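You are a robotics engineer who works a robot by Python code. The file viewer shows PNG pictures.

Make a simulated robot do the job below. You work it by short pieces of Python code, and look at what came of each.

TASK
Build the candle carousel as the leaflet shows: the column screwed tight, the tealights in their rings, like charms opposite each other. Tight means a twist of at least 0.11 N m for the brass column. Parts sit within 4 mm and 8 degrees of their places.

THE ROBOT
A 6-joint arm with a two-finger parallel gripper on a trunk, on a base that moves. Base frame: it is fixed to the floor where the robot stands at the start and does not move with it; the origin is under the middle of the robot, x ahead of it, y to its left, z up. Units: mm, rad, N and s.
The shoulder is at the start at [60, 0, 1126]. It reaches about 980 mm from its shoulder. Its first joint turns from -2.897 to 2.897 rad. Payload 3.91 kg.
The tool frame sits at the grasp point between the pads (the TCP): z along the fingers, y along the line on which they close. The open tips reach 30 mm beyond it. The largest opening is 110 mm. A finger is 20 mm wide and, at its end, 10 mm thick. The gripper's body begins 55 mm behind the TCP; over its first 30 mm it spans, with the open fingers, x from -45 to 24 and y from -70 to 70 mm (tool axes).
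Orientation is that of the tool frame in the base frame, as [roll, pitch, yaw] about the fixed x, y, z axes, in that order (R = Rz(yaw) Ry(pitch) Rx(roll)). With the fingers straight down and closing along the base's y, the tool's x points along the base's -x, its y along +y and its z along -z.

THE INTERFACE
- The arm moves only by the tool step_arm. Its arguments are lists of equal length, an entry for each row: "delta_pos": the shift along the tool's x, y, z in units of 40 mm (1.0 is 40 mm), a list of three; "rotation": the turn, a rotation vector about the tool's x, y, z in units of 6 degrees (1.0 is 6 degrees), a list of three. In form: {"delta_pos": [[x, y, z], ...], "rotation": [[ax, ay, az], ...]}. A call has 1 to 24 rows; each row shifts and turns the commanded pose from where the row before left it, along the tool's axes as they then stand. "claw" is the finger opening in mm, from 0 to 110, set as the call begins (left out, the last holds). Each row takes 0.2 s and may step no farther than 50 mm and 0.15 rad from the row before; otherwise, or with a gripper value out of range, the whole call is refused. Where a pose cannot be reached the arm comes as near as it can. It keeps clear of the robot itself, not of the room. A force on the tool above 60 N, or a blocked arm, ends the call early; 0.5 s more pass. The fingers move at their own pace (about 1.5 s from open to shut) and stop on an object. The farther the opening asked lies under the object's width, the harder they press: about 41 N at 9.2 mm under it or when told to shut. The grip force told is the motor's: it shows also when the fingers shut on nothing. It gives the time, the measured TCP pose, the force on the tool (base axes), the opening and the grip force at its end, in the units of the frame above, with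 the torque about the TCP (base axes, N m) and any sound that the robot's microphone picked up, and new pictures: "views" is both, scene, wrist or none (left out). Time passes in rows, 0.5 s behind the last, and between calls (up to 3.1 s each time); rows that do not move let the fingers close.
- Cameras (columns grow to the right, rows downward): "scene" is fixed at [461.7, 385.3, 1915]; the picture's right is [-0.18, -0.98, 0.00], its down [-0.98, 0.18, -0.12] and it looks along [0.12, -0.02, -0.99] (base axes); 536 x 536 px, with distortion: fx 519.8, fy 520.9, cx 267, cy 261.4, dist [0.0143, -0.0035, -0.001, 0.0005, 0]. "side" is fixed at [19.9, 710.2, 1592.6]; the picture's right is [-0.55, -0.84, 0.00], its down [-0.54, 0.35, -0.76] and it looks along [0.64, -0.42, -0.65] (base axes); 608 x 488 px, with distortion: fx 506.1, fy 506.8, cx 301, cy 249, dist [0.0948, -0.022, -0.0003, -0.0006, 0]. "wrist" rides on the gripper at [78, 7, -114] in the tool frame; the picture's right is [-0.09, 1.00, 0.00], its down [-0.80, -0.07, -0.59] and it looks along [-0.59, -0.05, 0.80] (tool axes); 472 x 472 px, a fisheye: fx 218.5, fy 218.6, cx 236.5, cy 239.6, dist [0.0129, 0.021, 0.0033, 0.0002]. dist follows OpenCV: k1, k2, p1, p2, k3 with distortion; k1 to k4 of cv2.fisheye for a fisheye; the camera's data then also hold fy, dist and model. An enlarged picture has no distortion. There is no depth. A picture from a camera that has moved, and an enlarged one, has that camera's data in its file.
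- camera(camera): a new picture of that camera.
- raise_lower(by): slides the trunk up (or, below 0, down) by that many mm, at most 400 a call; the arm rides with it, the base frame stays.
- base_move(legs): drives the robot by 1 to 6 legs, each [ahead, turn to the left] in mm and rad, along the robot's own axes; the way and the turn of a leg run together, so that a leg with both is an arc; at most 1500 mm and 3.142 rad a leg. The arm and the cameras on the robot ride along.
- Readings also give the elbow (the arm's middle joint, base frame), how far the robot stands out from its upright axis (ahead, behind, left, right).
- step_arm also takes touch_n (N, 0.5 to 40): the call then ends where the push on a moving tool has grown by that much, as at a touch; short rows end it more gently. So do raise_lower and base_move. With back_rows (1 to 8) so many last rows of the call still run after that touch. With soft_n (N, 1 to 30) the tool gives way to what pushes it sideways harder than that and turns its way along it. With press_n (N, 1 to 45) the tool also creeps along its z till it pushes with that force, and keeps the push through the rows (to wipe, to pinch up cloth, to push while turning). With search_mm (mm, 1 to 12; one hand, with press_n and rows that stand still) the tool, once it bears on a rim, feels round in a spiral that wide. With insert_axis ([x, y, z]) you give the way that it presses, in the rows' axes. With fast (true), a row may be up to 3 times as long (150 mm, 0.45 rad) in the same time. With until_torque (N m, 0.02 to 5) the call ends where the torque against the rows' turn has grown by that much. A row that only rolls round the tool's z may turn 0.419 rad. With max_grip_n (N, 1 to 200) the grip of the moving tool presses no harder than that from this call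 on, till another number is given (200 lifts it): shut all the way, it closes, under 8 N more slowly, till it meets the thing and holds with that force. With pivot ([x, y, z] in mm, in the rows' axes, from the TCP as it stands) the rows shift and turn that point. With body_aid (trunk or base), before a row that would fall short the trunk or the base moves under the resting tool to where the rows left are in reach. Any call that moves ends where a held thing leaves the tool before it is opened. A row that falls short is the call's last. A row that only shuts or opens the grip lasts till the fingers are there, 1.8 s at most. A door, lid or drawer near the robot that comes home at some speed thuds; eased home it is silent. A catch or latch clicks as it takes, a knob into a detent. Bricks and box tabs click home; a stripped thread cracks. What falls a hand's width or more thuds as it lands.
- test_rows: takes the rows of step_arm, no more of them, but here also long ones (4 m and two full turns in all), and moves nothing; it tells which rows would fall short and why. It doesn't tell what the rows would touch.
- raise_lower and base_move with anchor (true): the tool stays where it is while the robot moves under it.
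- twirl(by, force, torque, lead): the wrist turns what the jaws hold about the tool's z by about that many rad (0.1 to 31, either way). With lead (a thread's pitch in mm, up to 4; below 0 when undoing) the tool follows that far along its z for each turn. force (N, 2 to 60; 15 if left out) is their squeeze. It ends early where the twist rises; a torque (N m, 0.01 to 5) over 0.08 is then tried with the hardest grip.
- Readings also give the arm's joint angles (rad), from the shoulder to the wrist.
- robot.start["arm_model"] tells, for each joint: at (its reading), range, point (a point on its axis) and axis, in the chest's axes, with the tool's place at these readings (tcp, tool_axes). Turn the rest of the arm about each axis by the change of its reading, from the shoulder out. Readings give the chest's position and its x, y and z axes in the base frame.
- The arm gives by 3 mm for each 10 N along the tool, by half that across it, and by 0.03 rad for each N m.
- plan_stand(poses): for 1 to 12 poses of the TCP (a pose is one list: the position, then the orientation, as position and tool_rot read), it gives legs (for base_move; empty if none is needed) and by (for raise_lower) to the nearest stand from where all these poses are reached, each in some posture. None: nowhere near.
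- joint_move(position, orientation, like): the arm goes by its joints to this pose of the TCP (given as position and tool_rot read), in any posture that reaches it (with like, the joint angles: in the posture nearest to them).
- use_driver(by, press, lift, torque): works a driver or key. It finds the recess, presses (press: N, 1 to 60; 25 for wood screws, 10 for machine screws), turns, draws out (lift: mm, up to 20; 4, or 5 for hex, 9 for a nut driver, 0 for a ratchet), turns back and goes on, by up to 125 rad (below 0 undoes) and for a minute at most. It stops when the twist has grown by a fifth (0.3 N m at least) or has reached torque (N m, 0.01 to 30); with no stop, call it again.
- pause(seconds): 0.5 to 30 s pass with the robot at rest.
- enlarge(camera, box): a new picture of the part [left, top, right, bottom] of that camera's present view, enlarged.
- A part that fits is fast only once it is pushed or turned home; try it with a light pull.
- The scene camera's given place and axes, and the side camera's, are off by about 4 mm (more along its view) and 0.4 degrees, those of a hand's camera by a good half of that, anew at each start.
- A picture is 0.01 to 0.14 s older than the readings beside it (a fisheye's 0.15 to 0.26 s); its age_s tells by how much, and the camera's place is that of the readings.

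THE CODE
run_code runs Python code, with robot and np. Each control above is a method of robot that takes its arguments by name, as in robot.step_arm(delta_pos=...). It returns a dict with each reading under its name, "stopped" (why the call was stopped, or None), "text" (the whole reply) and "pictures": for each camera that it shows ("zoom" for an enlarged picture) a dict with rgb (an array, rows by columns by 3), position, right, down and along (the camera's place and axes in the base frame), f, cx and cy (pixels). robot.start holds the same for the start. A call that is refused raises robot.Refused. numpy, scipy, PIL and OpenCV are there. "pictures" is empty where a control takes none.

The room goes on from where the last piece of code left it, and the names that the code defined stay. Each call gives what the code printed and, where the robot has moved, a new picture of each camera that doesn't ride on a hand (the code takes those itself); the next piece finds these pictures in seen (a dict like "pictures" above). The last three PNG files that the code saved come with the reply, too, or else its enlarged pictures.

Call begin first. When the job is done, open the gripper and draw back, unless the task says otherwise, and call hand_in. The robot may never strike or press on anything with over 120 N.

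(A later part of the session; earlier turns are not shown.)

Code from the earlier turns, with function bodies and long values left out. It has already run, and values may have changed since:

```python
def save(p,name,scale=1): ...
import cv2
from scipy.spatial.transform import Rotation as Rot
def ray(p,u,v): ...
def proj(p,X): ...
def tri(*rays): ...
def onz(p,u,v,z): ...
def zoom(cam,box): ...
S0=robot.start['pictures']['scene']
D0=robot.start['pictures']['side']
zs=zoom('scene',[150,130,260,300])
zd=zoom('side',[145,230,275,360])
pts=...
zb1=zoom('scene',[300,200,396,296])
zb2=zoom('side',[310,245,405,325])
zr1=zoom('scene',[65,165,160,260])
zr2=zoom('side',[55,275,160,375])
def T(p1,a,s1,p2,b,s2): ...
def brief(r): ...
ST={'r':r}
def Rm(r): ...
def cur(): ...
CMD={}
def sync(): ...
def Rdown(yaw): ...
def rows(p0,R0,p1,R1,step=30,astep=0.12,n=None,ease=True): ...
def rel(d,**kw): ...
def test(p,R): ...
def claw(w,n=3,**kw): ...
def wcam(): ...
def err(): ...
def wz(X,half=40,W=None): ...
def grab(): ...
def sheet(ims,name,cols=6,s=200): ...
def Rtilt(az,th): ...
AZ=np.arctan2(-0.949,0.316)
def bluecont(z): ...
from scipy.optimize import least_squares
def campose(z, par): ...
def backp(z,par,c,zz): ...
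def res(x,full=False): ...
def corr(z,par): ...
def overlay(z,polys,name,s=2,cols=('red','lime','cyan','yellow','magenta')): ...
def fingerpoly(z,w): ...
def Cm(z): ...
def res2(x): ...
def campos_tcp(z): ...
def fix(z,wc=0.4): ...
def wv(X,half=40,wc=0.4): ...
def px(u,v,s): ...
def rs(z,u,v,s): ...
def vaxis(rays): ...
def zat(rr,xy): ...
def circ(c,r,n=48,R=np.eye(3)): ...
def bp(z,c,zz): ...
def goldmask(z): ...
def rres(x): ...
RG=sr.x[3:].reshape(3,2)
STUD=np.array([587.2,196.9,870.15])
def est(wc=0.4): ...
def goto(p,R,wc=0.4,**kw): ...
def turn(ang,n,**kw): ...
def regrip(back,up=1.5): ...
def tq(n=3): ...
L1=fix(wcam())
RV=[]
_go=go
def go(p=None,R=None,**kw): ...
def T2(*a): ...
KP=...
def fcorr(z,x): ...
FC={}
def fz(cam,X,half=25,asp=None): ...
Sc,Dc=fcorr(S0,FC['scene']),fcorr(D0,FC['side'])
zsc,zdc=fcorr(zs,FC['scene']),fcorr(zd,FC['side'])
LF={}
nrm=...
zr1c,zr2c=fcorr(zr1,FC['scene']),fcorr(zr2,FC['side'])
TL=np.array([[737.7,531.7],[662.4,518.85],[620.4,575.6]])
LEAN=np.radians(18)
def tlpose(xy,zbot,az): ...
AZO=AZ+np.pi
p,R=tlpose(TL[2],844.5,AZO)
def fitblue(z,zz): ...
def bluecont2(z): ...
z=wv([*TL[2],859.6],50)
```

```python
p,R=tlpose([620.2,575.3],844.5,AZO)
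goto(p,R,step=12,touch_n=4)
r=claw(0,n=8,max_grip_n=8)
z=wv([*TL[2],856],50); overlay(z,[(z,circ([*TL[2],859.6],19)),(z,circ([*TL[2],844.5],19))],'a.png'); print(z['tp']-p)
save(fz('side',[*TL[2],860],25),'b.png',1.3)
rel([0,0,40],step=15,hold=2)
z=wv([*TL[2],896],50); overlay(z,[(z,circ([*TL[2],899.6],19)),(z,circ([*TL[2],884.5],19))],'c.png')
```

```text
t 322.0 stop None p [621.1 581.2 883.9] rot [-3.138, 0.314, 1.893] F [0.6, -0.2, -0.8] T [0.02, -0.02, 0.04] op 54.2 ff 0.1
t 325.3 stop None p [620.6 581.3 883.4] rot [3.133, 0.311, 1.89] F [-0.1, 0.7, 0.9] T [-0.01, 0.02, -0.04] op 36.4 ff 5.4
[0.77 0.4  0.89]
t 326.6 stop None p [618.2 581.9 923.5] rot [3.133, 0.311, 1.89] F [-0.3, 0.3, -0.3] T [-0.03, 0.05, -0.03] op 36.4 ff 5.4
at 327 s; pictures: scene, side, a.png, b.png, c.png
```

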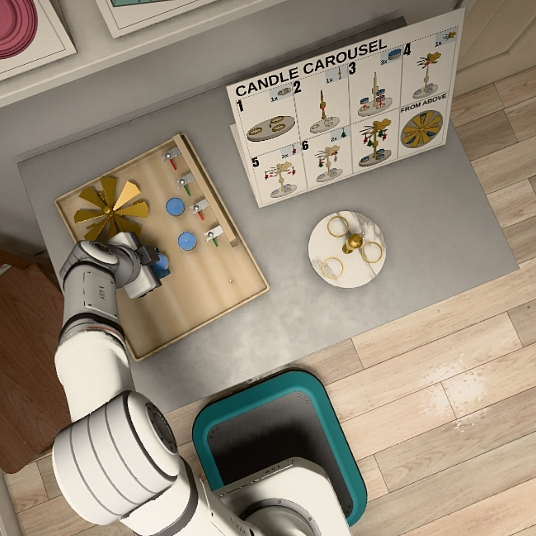

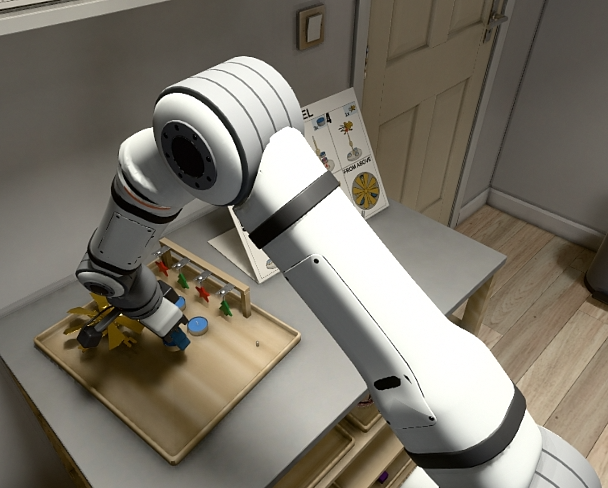

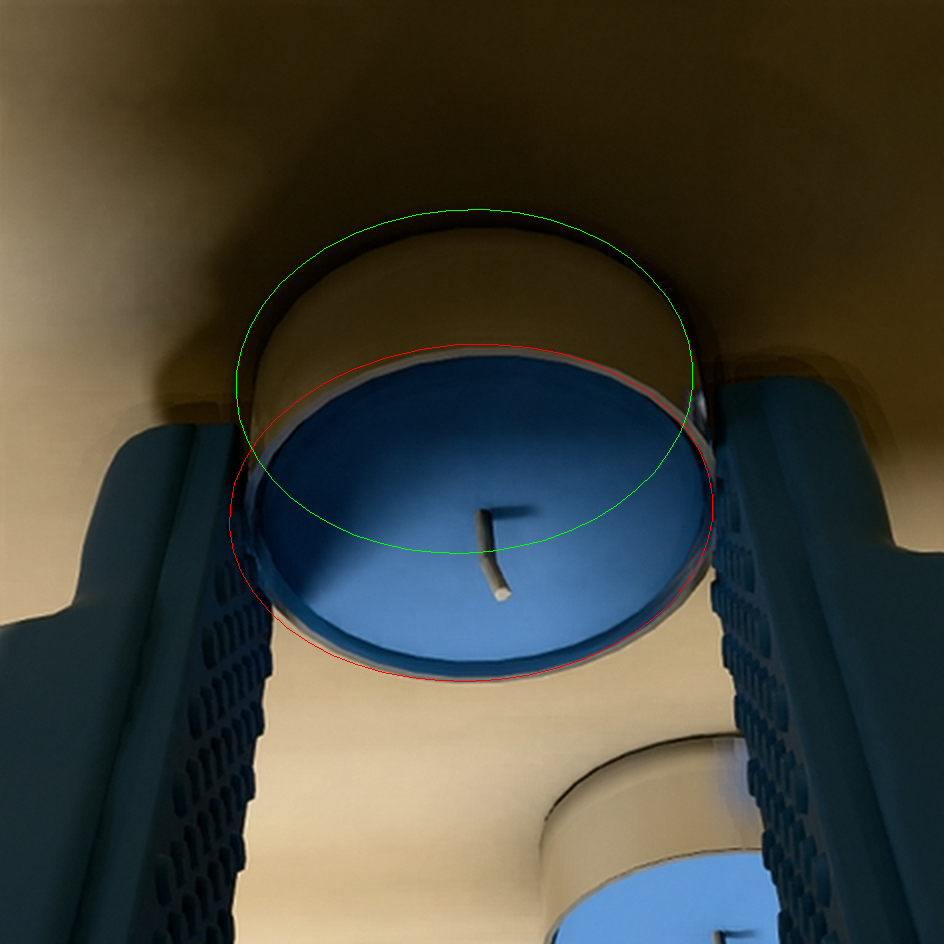

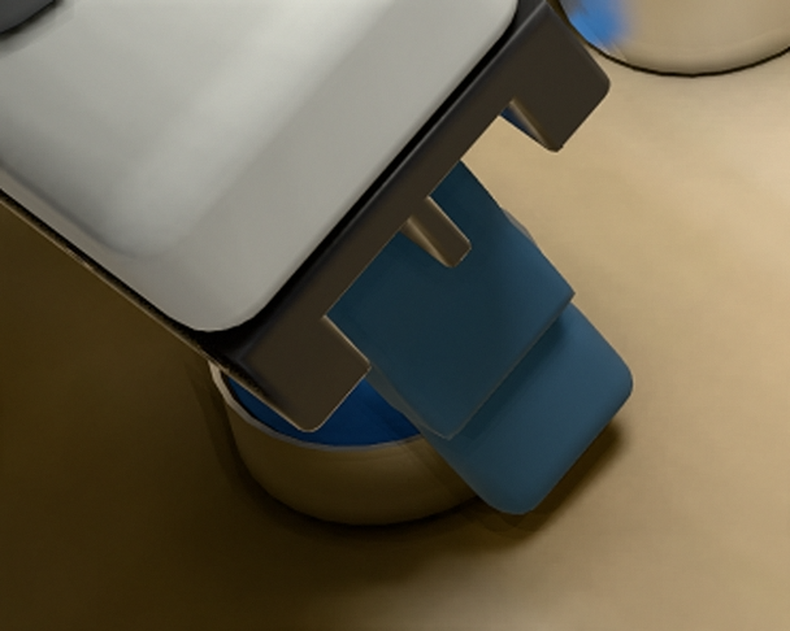

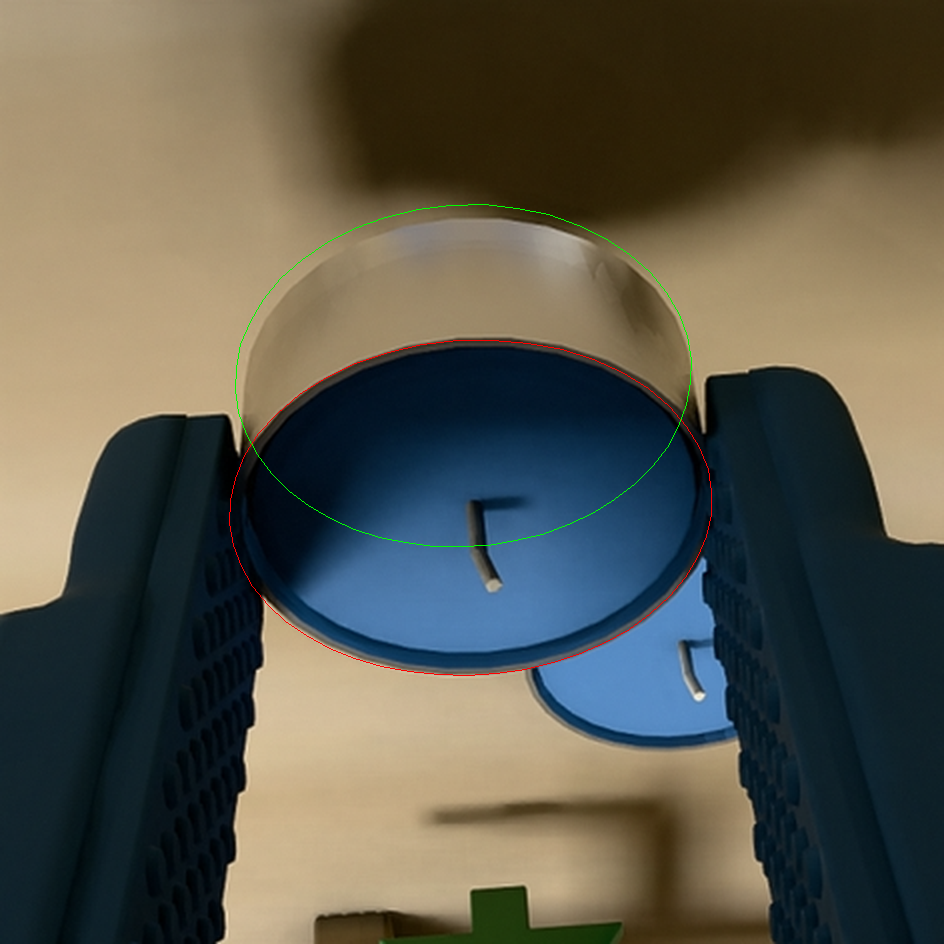

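```python
RAZ=[np.arctan2(*(c-STUD[:2])[::-1]) for c in RG]; print(RAZ)
def ov(az): return np.array([np.cos(az),np.sin(az),0])
rel([0,0,75],quiet=True)
k=2
p,R=tlpose(RG[k],858,RAZ[k])
go(p+ov(RAZ[k])*50+[0,0,100],R,step=30,quiet=True)
goto(p+[0,0,40],R,step=20,touch_n=4)
goto(p+[0,0,12],R,step=10,touch_n=3,hold=2)
def ringview(k,zb,name):
    z=wv([*RG[k],866],50); overlay(z,[(z,circ([*RG[k],864.3],21.6)),(z,circ([*RG[k],864.3],19.7)),(z,circ([*RG[k],zb+15.1],19))],name); return z
z=ringview(k,870,'a.png'); print(z['tp']-p)
save(fz('side',[*RG[k],900],60),'b.png',1.4)
```

```text
[np.float64(0.2081878045664311), np.float64(-1.8873607006595112), np.float64(2.302682575835614)]
t 335.6 stop None p [551.2 237.6 933.6] rot [-3.14, 0.313, 2.298] F [-0.4, 0.0, -1.3] T [0.02, -0.01, 0.01] op 36.4 ff 5.1
t 337.4 stop None p [551.5 235.7 907.1] rot [-3.14, 0.311, 2.308] F [0.7, -0.3, -0.2] T [0.01, -0.01, 0.0] op 36.4 ff 4.9
[ 0.23 -1.08 12.08]
at 337 s; pictures: scene, side, a.png, b.png
```

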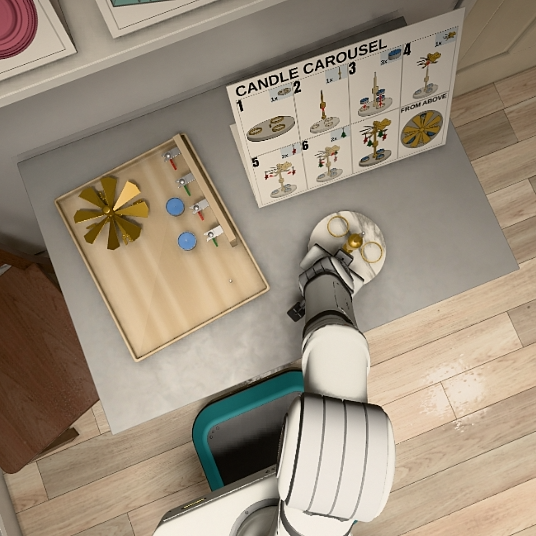

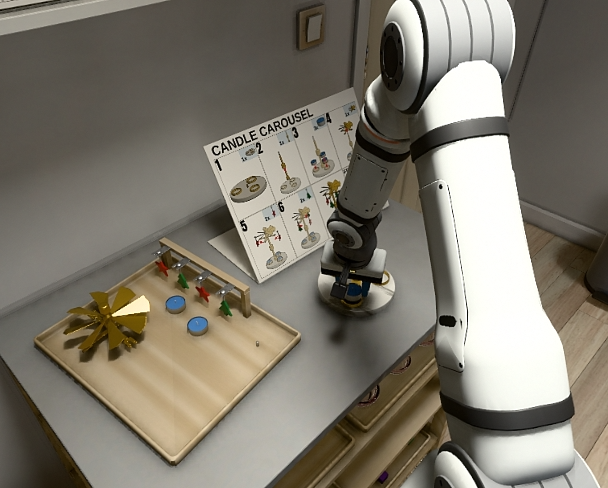

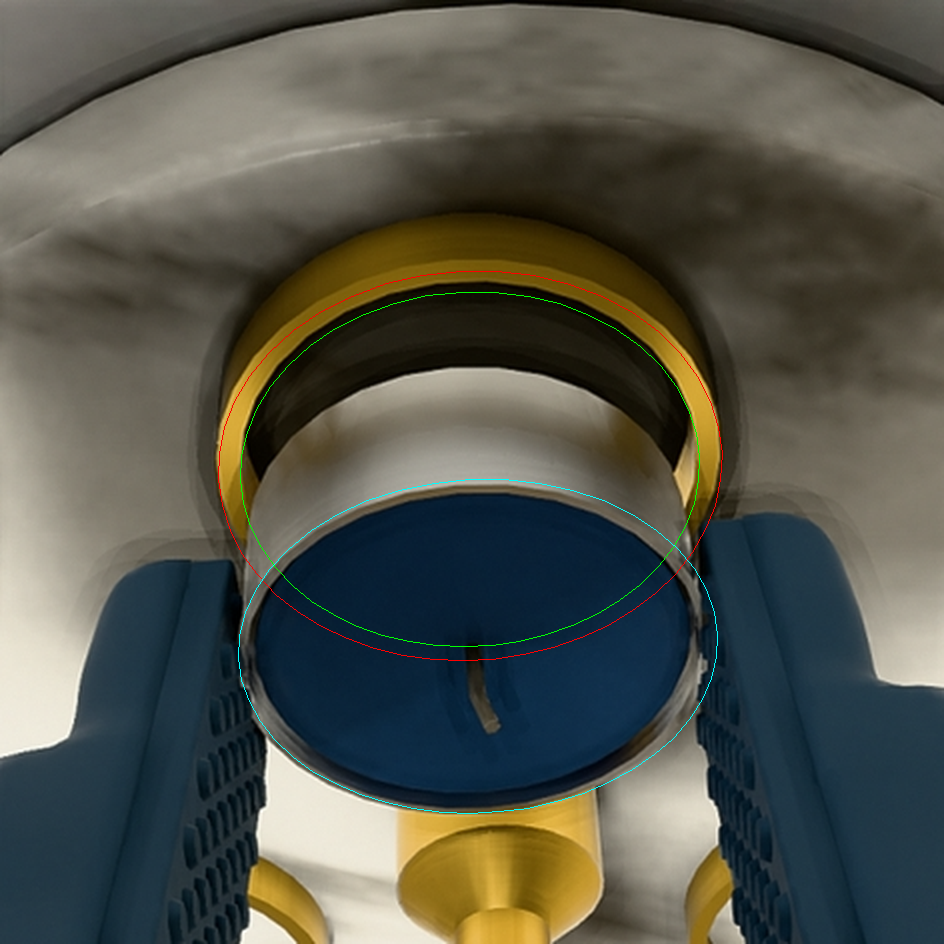

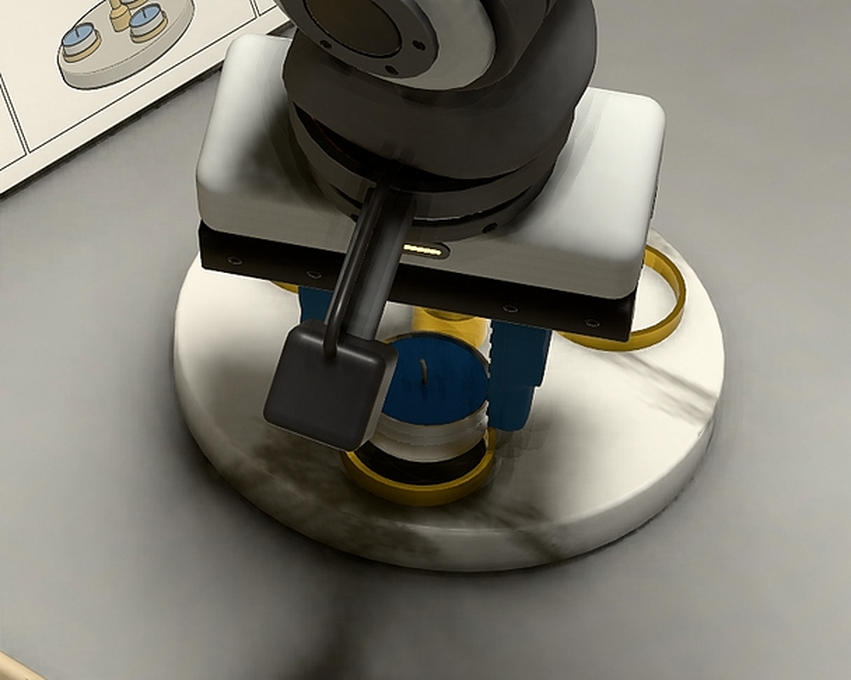

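```python
rel(ov(RAZ[k])*0.9,quiet=True)
r=rel([0,0,-14],n=14,ease=False,touch_n=2.5)
est(); print(CMD['p']-p)
z=ringview(k,858,'a.png')
save(fz('side',[*RG[k],870],25),'b.png',1.4)
```

```text
t 341.1 stop stopped in row 14: the force on the tool changed by as much as was asked; the commanded pose now lies on the row's line, as far along as the tool got p [550.2 237.6 895.6] rot [-3.14, 0.311, 2.308] F [-0.4, -0.2, 2.0] T [0.07, -0.01, 0.01] op 36.4 ff 4.5
[-0.48  0.03  0.96]
at 341 s; pictures: scene, side, a.png, b.png
```

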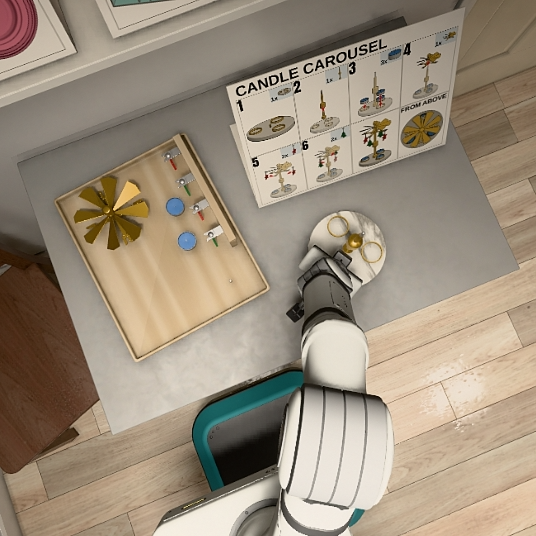

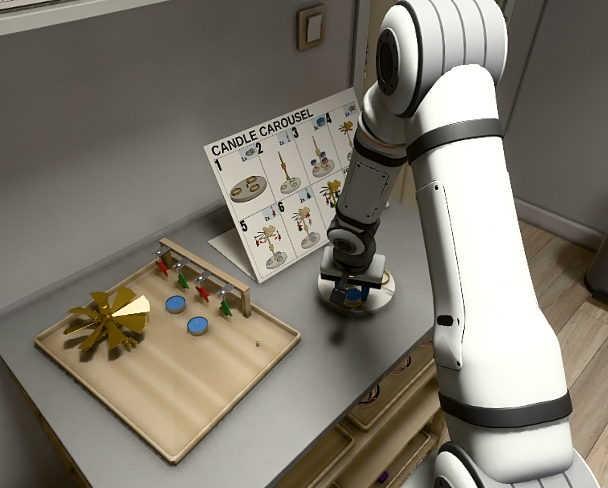

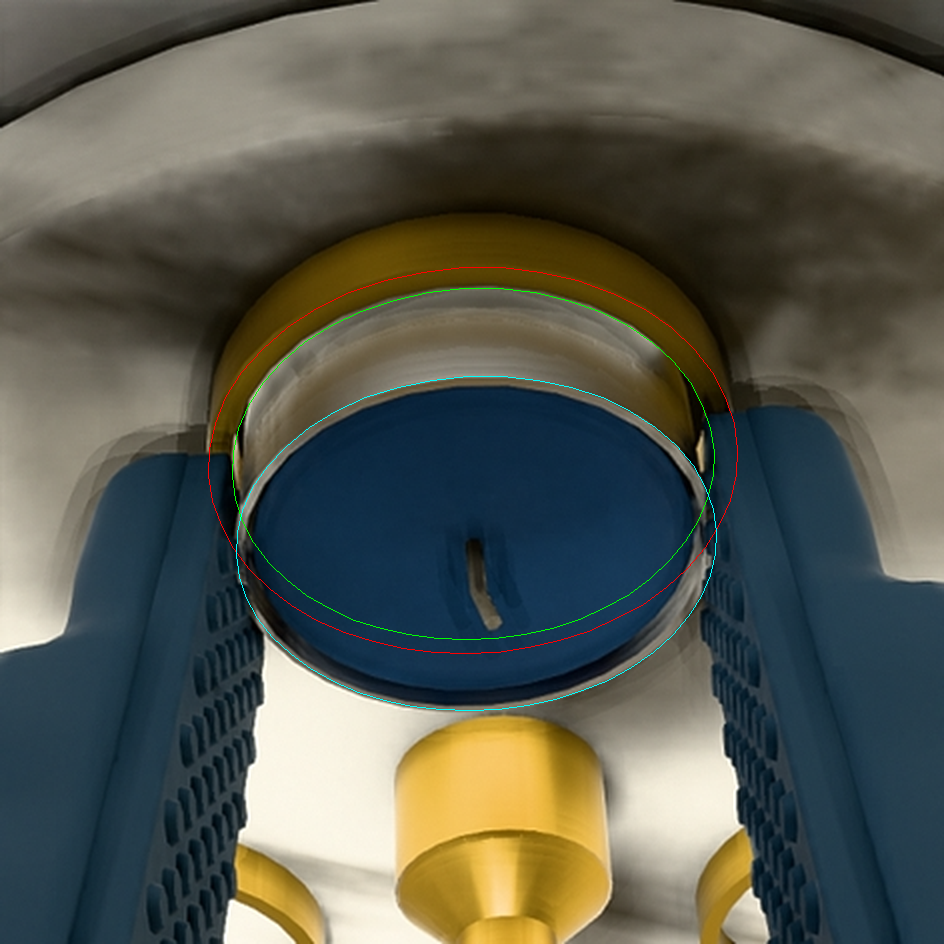

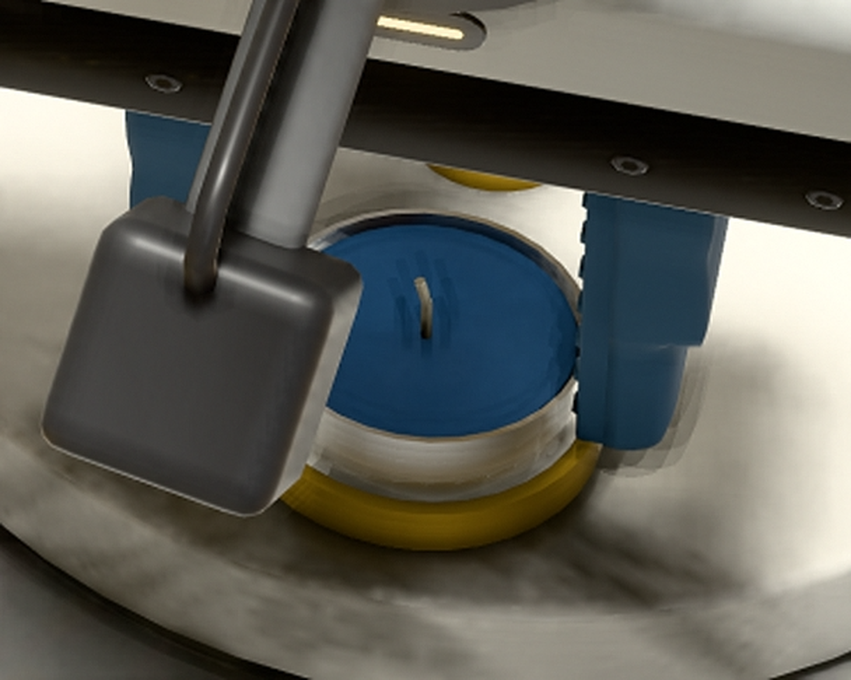

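```python
def release_tl(k):
    rel([0,0,0.5],quiet=True)
    claw(52,n=4)
    rel([0,0,25],step=12,quiet=True)
    z=ringview(k,858,'a.png')
    rel(ov(RAZ[k])*45+[0,0,80],quiet=True)
def pick_tl(i,name):
    p,R=tlpose(TL[i],844.5,AZO)
    go(p+[0,0,120],R,quiet=True,claw=52)
    goto(p+[0,0,35],R,hold=2,step=20,touch_n=4)
    if ST['r']['stopped']: raise RuntimeError('touch')
    z=wv([*TL[i],859.6],50); c,sd=fitblue(z,859.6); print(c,sd)
    xy=(c[:2]+TL[i])/2 if (sd<0.5 and np.linalg.norm(c[:2]-TL[i])<2.5) else TL[i]
    p,R=tlpose(xy,844.5,AZO)
    r=goto(p,R,step=12,touch_n=4)
    if r['stopped']: raise RuntimeError('touch')
    r=claw(0,n=8,max_grip_n=8)
    rel([0,0,20],step=12,hold=2)
    z=wv([*xy,876],50); overlay(z,[(z,circ([*xy,879.6],18.8))],name)
    rel([0,0,100],step=25)
release_tl(2)
go([540,430,1010],quiet=True)
pick_tl(1,'b.png')
```

```text
t 342.9 stop None p [550.2 236.6 896.5] rot [-3.14, 0.311, 2.308] F [0.1, 0.5, -0.2] T [0.02, -0.03, 0.02] op 52.3 ff 0.0
t 352.9 stop None p [660.2 524.  915.7] rot [3.139, 0.314, 1.89] F [0.7, -0.6, 0.9] T [-0.01, 0.03, 0.02] op 52.3 ff 0.1
[662.17 517.53  18.07] 0.13687707243029695
t 354.9 stop None p [662.  524.4 880.9] rot [-3.135, 0.32, 1.894] F [-0.2, 0.1, 0.1] T [0.04, -0.04, 0.0] op 52.3 ff 0.1
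t 357.8 stop None p [661.5 524.2 881.1] rot [-3.136, 0.32, 1.894] F [-1.0, -0.1, 0.8] T [-0.01, -0.03, 0.0] op 36.5 ff 9.6
t 358.9 stop None p [661.1 524.5 900.2] rot [-3.135, 0.32, 1.894] F [-0.1, 0.2, -1.0] T [0.02, -0.04, 0.01] op 36.5 ff 9.5
t 360.6 stop None p [ 661.2  523.  1001.4] rot [-3.135, 0.32, 1.894] F [0.3, 0.8, -0.7] T [0.0, 0.01, 0.02] op 36.5 ff 9.5
at 361 s; pictures: scene, side, a.png, b.png
```

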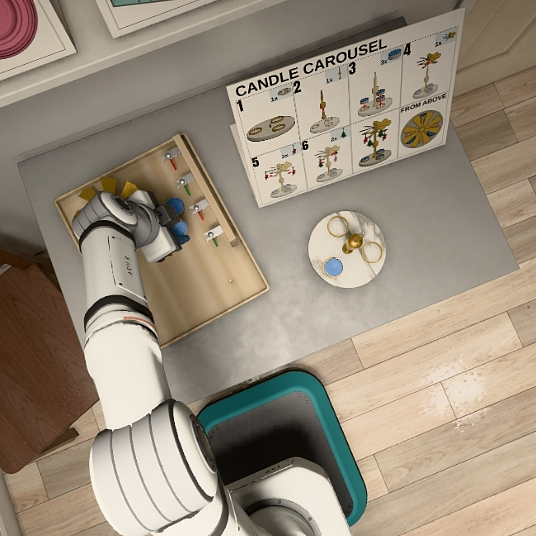

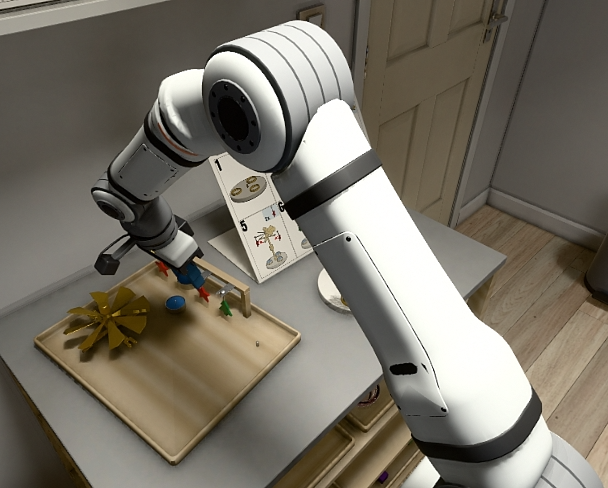

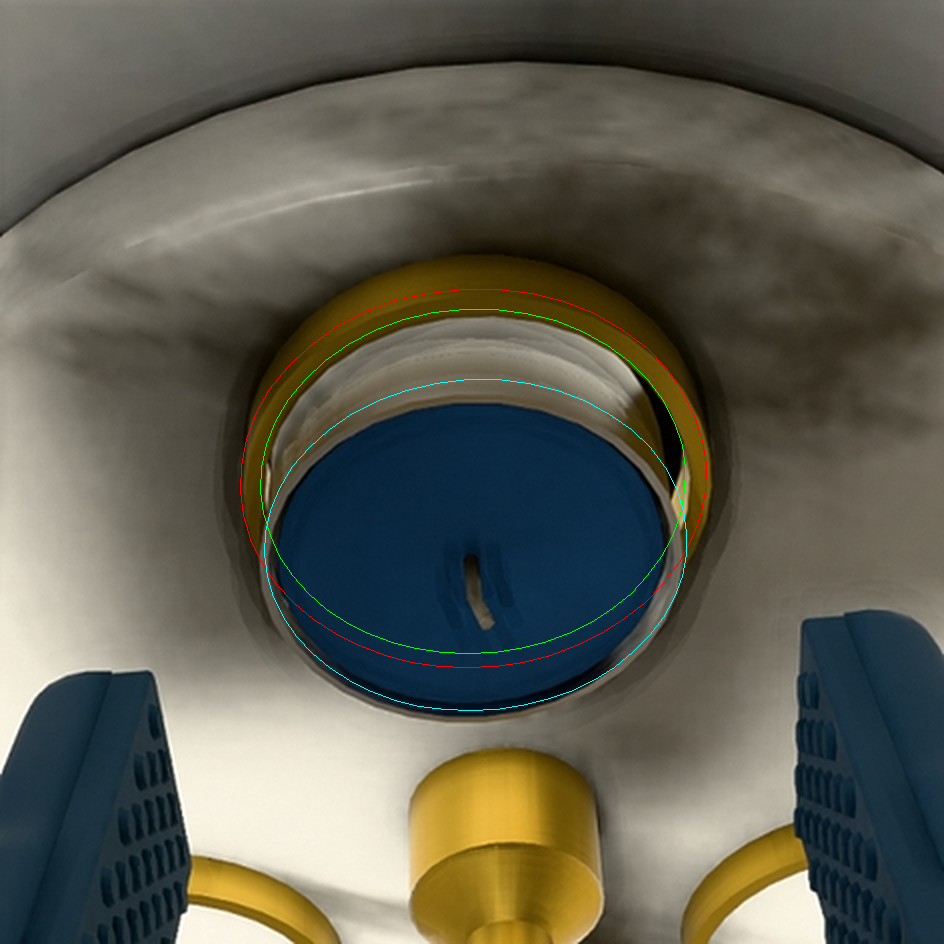

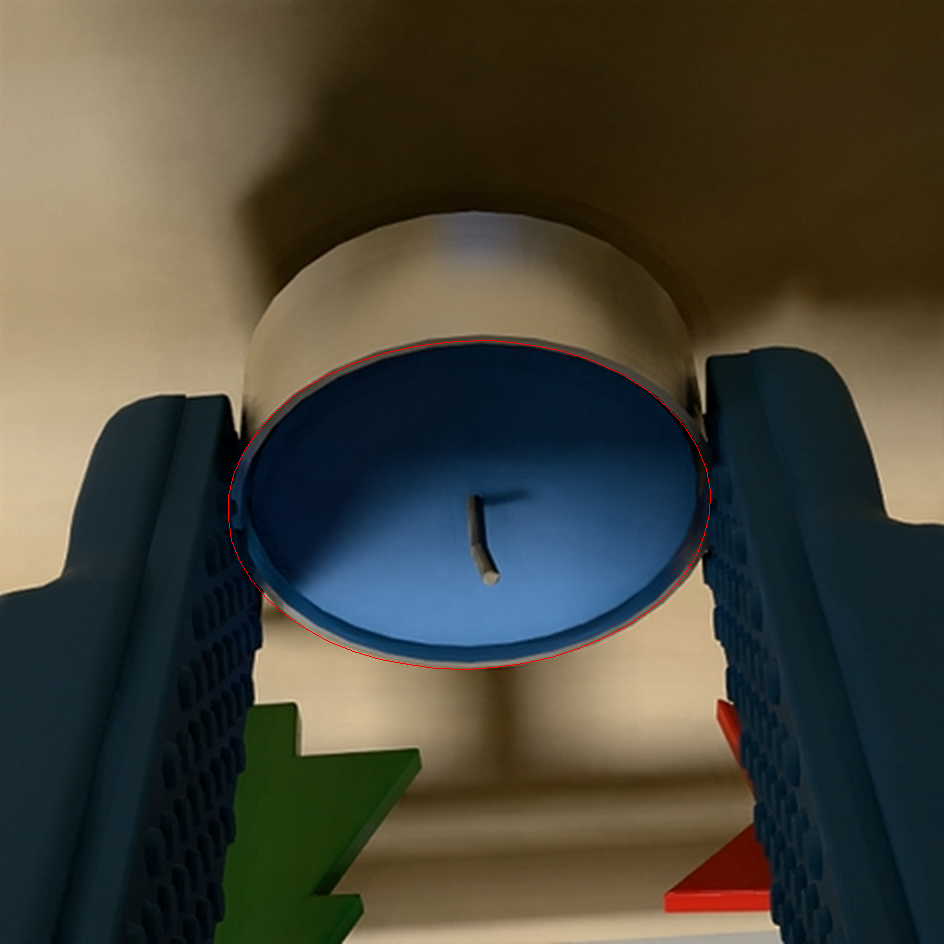

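```python
k=1
p,R=tlpose(RG[k],858,RAZ[k])
go([600,440,1115],quiet=True)
q=p+ov(RAZ[k])*50
go([q[0],q[1],1115],R,quiet=True)
go(q+[0,0,90],R,step=30,quiet=True)
goto(p+[0,0,40],R,step=20,touch_n=4)
goto(p+[0,0,12],R,step=10,touch_n=3,hold=2)
z=ringview(k,870,'a.png'); print(z['tp']-p)
save(fz('side',[*RG[k],900],60),'b.png',1.4)
```

```text
t 374.0 stop None p [570.5 146.7 935. ] rot [-3.136, 0.309, -1.889] F [0.2, 0.0, 0.1] T [0.01, -0.01, 0.0] op 36.5 ff 9.9
t 375.8 stop None p [571.  147.1 907.4] rot [3.138, 0.316, -1.886] F [0.8, 0.4, -1.0] T [-0.03, 0.04, 0.02] op 36.5 ff 9.6
[ 0.59  0.99 12.36]
at 376 s; pictures: scene, side, a.png, b.png
```

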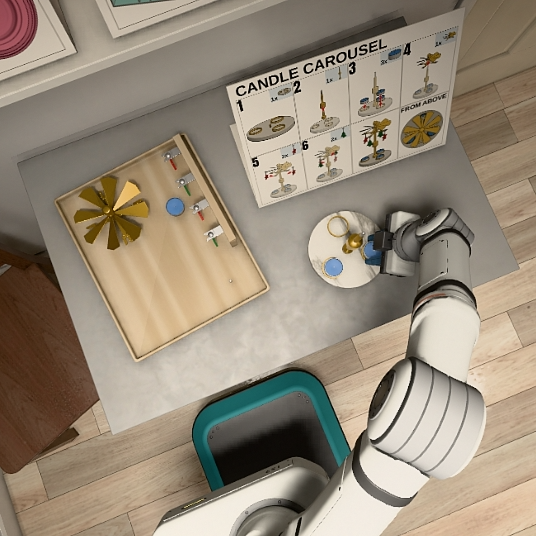

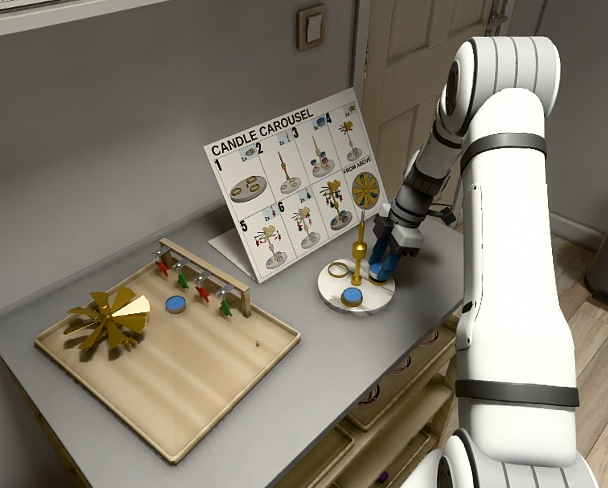

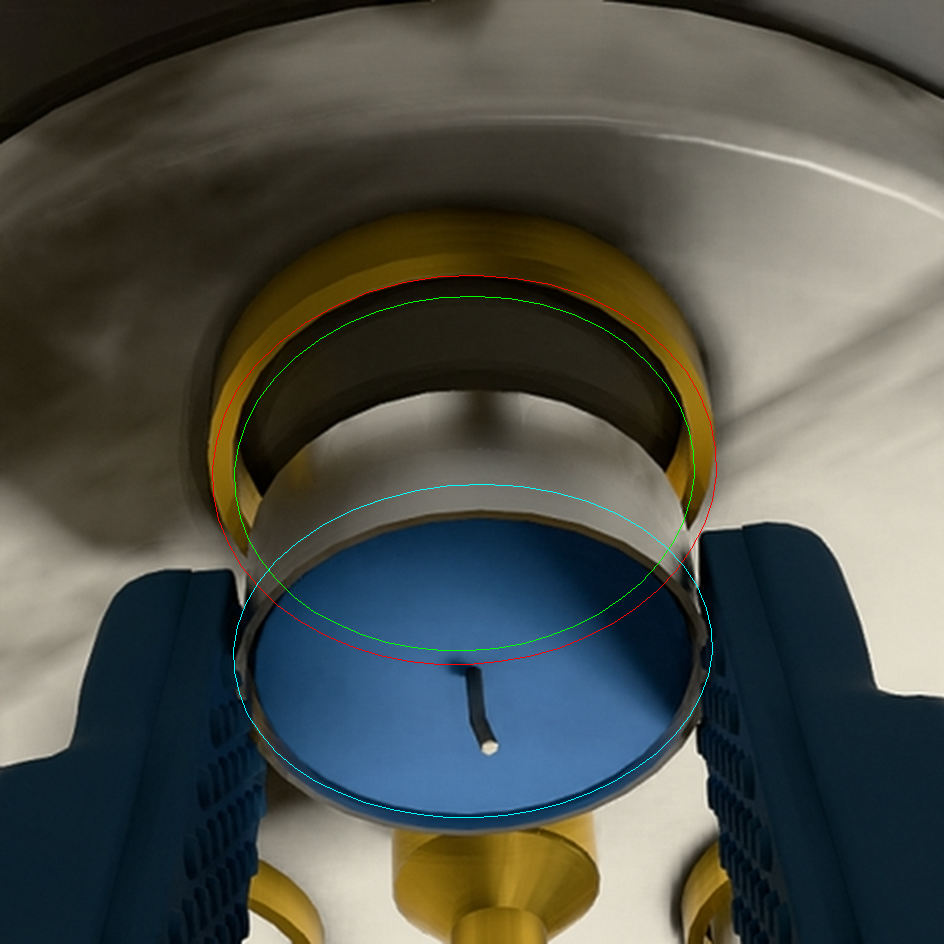

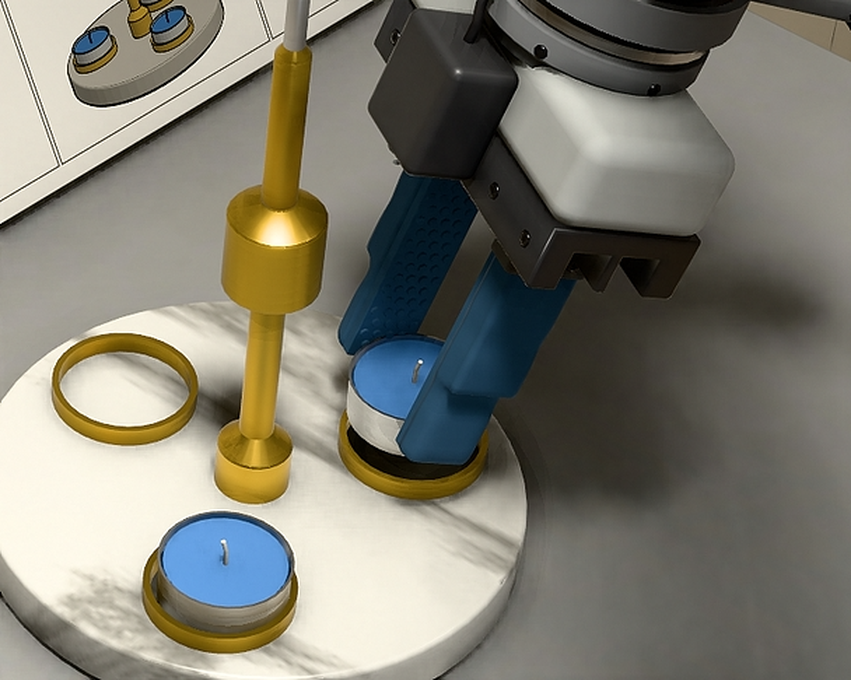

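```python
rel(ov(RAZ[k])*2.2+[0,0,-4],hold=2)
z=ringview(k,867,'a.png'); print(z['tp']-p)
z=fz('side',[*RG[k],872],20); overlay(z,[(z,circ([*RG[k],864.3],21.6)),(z,circ([*RG[k],867+15.1],18.7)),(z,circ([*RG[k],867],18.3))],'b.png',1.5)
```

```text
t 376.5 stop None p [569.7 144.2 901.6] rot [3.138, 0.316, -1.886] F [0.5, -0.2, 0.3] T [0.02, 0.02, -0.03] op 36.5 ff 9.0
[-0.69 -1.2   7.81]
at 377 s; pictures: scene, side, a.png, b.png
```

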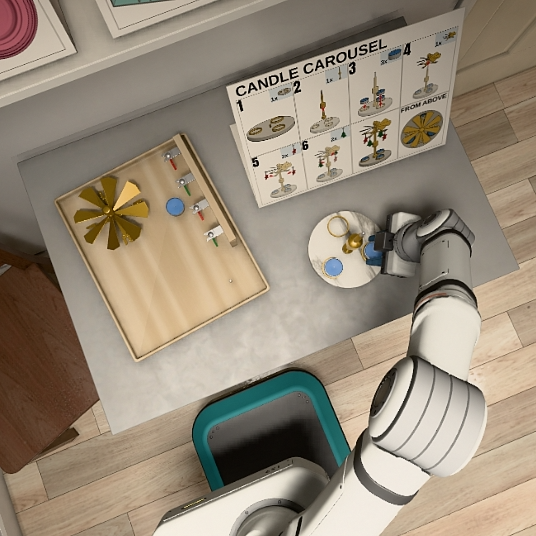

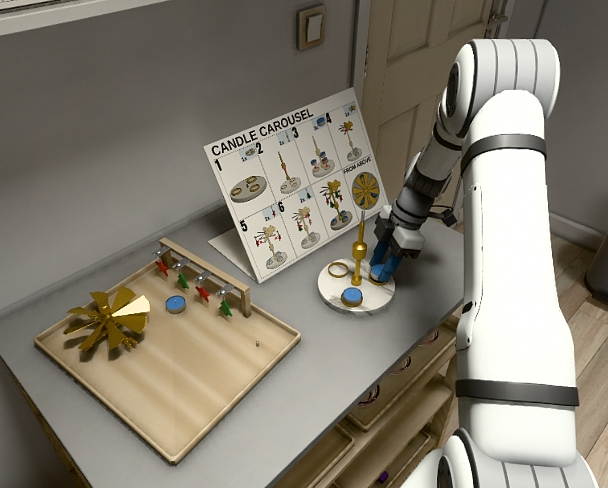

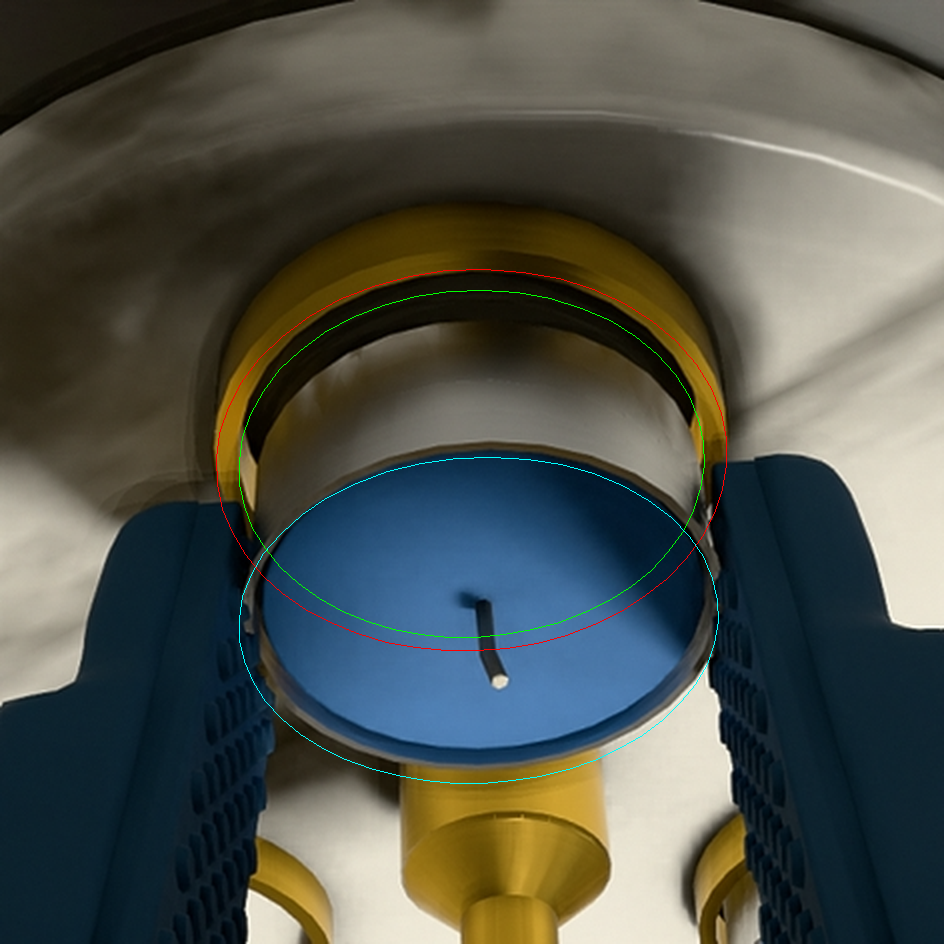

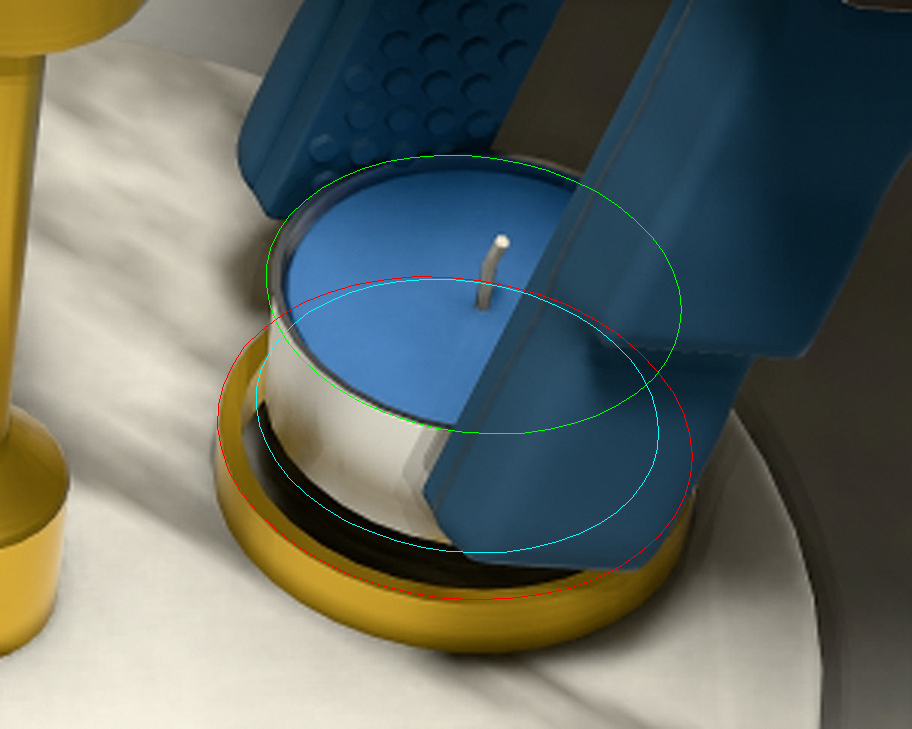

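```python
r=rel([0,0,-11],n=11,ease=False,touch_n=2.5)
est(); print(CMD['p']-p)
z=ringview(k,858,'a.png')
save(fz('side',[*RG[k],870],25),'b.png',1.4)
```

```text
t 378.4 stop stopped in row 7: the force on the tool changed by as much as was asked; the commanded pose now lies on the row's line, as far along as the tool got p [570.7 142.5 900. ] rot [-3.141, 0.314, -1.888] F [0.0, -1.0, 1.2] T [-0.03, -0.01, -0.01] op 36.5 ff 9.3
[ 0.53 -2.07  5.08]
at 378 s; pictures: scene, side, a.png, b.png
```

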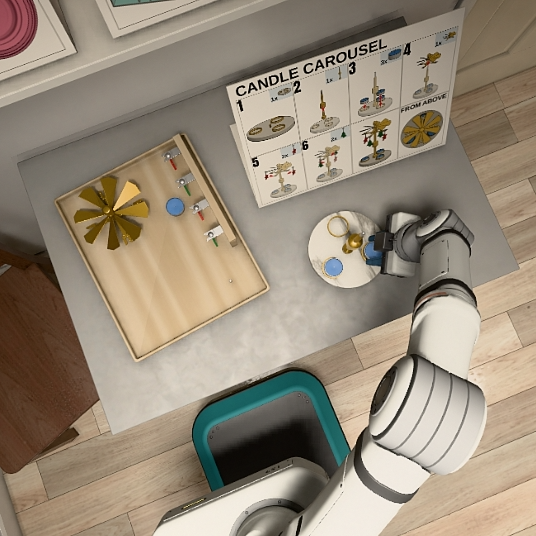

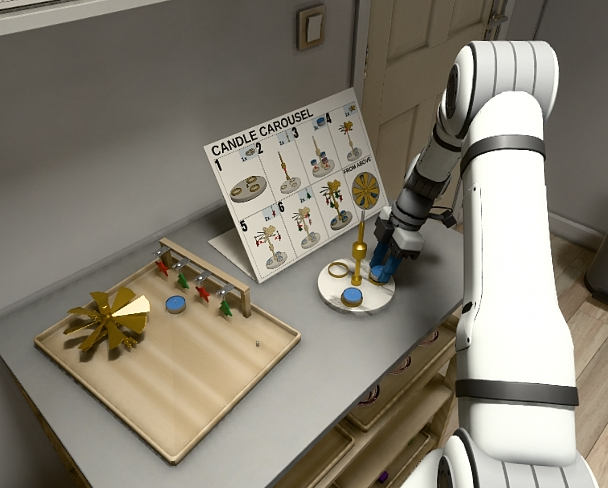

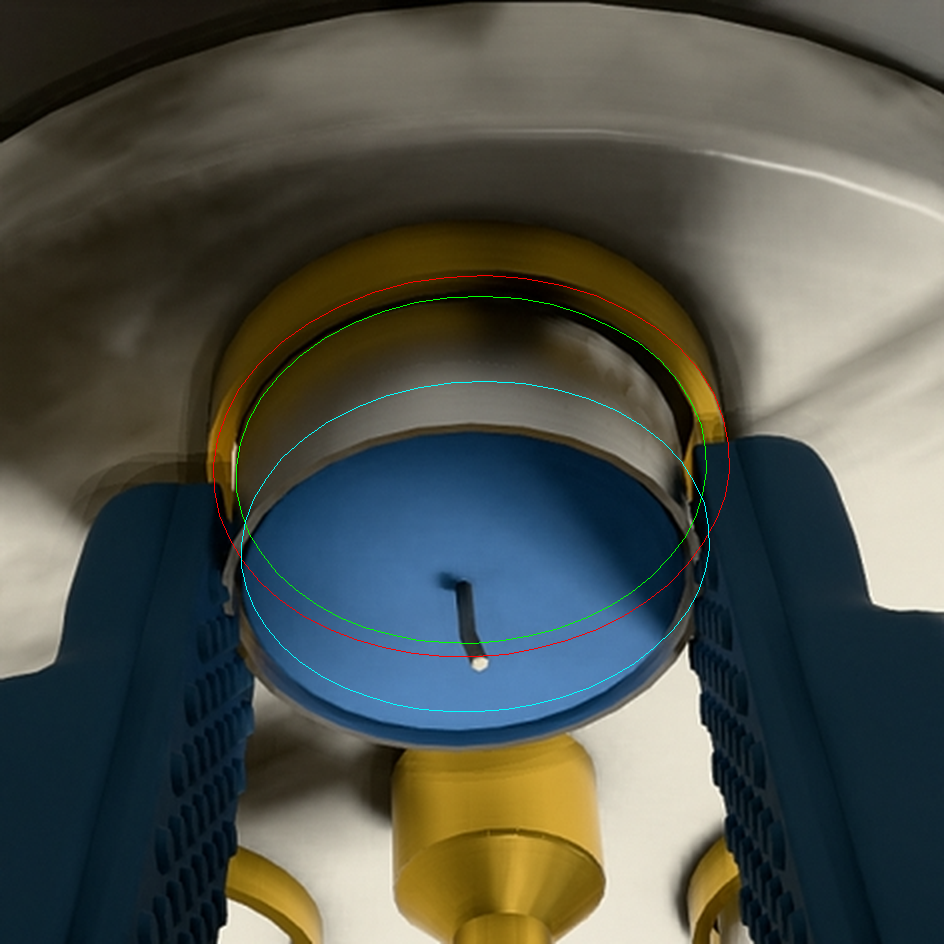

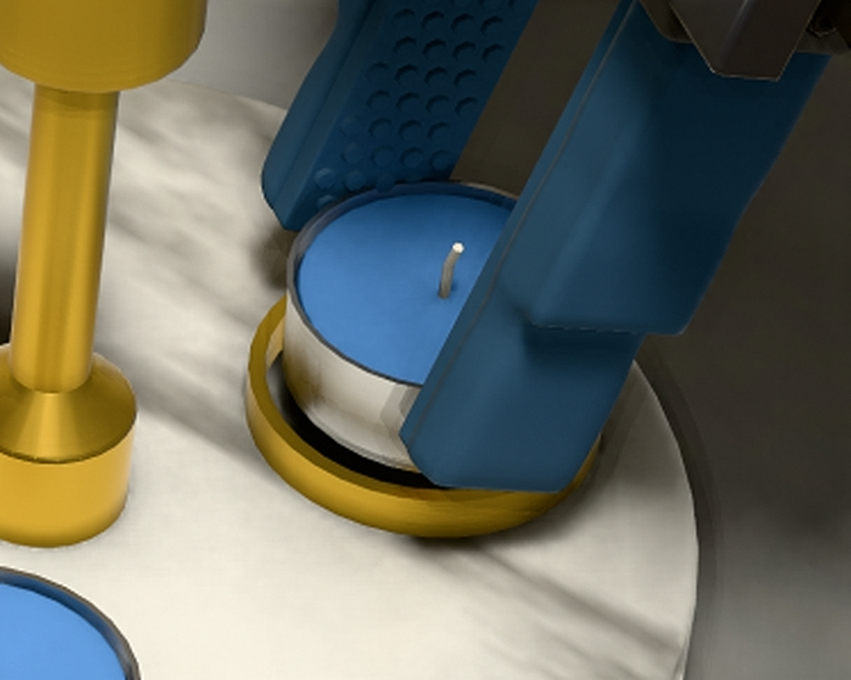

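```python
rel([0,0,1.5],quiet=True)
rel([-0.6,1.1,0],hold=1,quiet=True)
r=rel([0,0,-9],n=11,ease=False,touch_n=2.5)
est(); print(CMD['p']-p)
z=ringview(k,858,'a.png')
save(fz('side',[*RG[k],870],25),'b.png',1.4)
```

```text
t 381.6 stop stopped in row 9: the force on the tool changed by as much as was asked; the commanded pose now lies on the row's line, as far along as the tool got p [570.1 143.5 895. ] rot [3.14, 0.314, -1.888] F [-0.3, 1.3, 0.8] T [-0.02, 0.01, 0.0] op 36.5 ff 9.7
[ 0.17 -1.34  0.26]
at 382 s; pictures: scene, side, a.png, b.png
```

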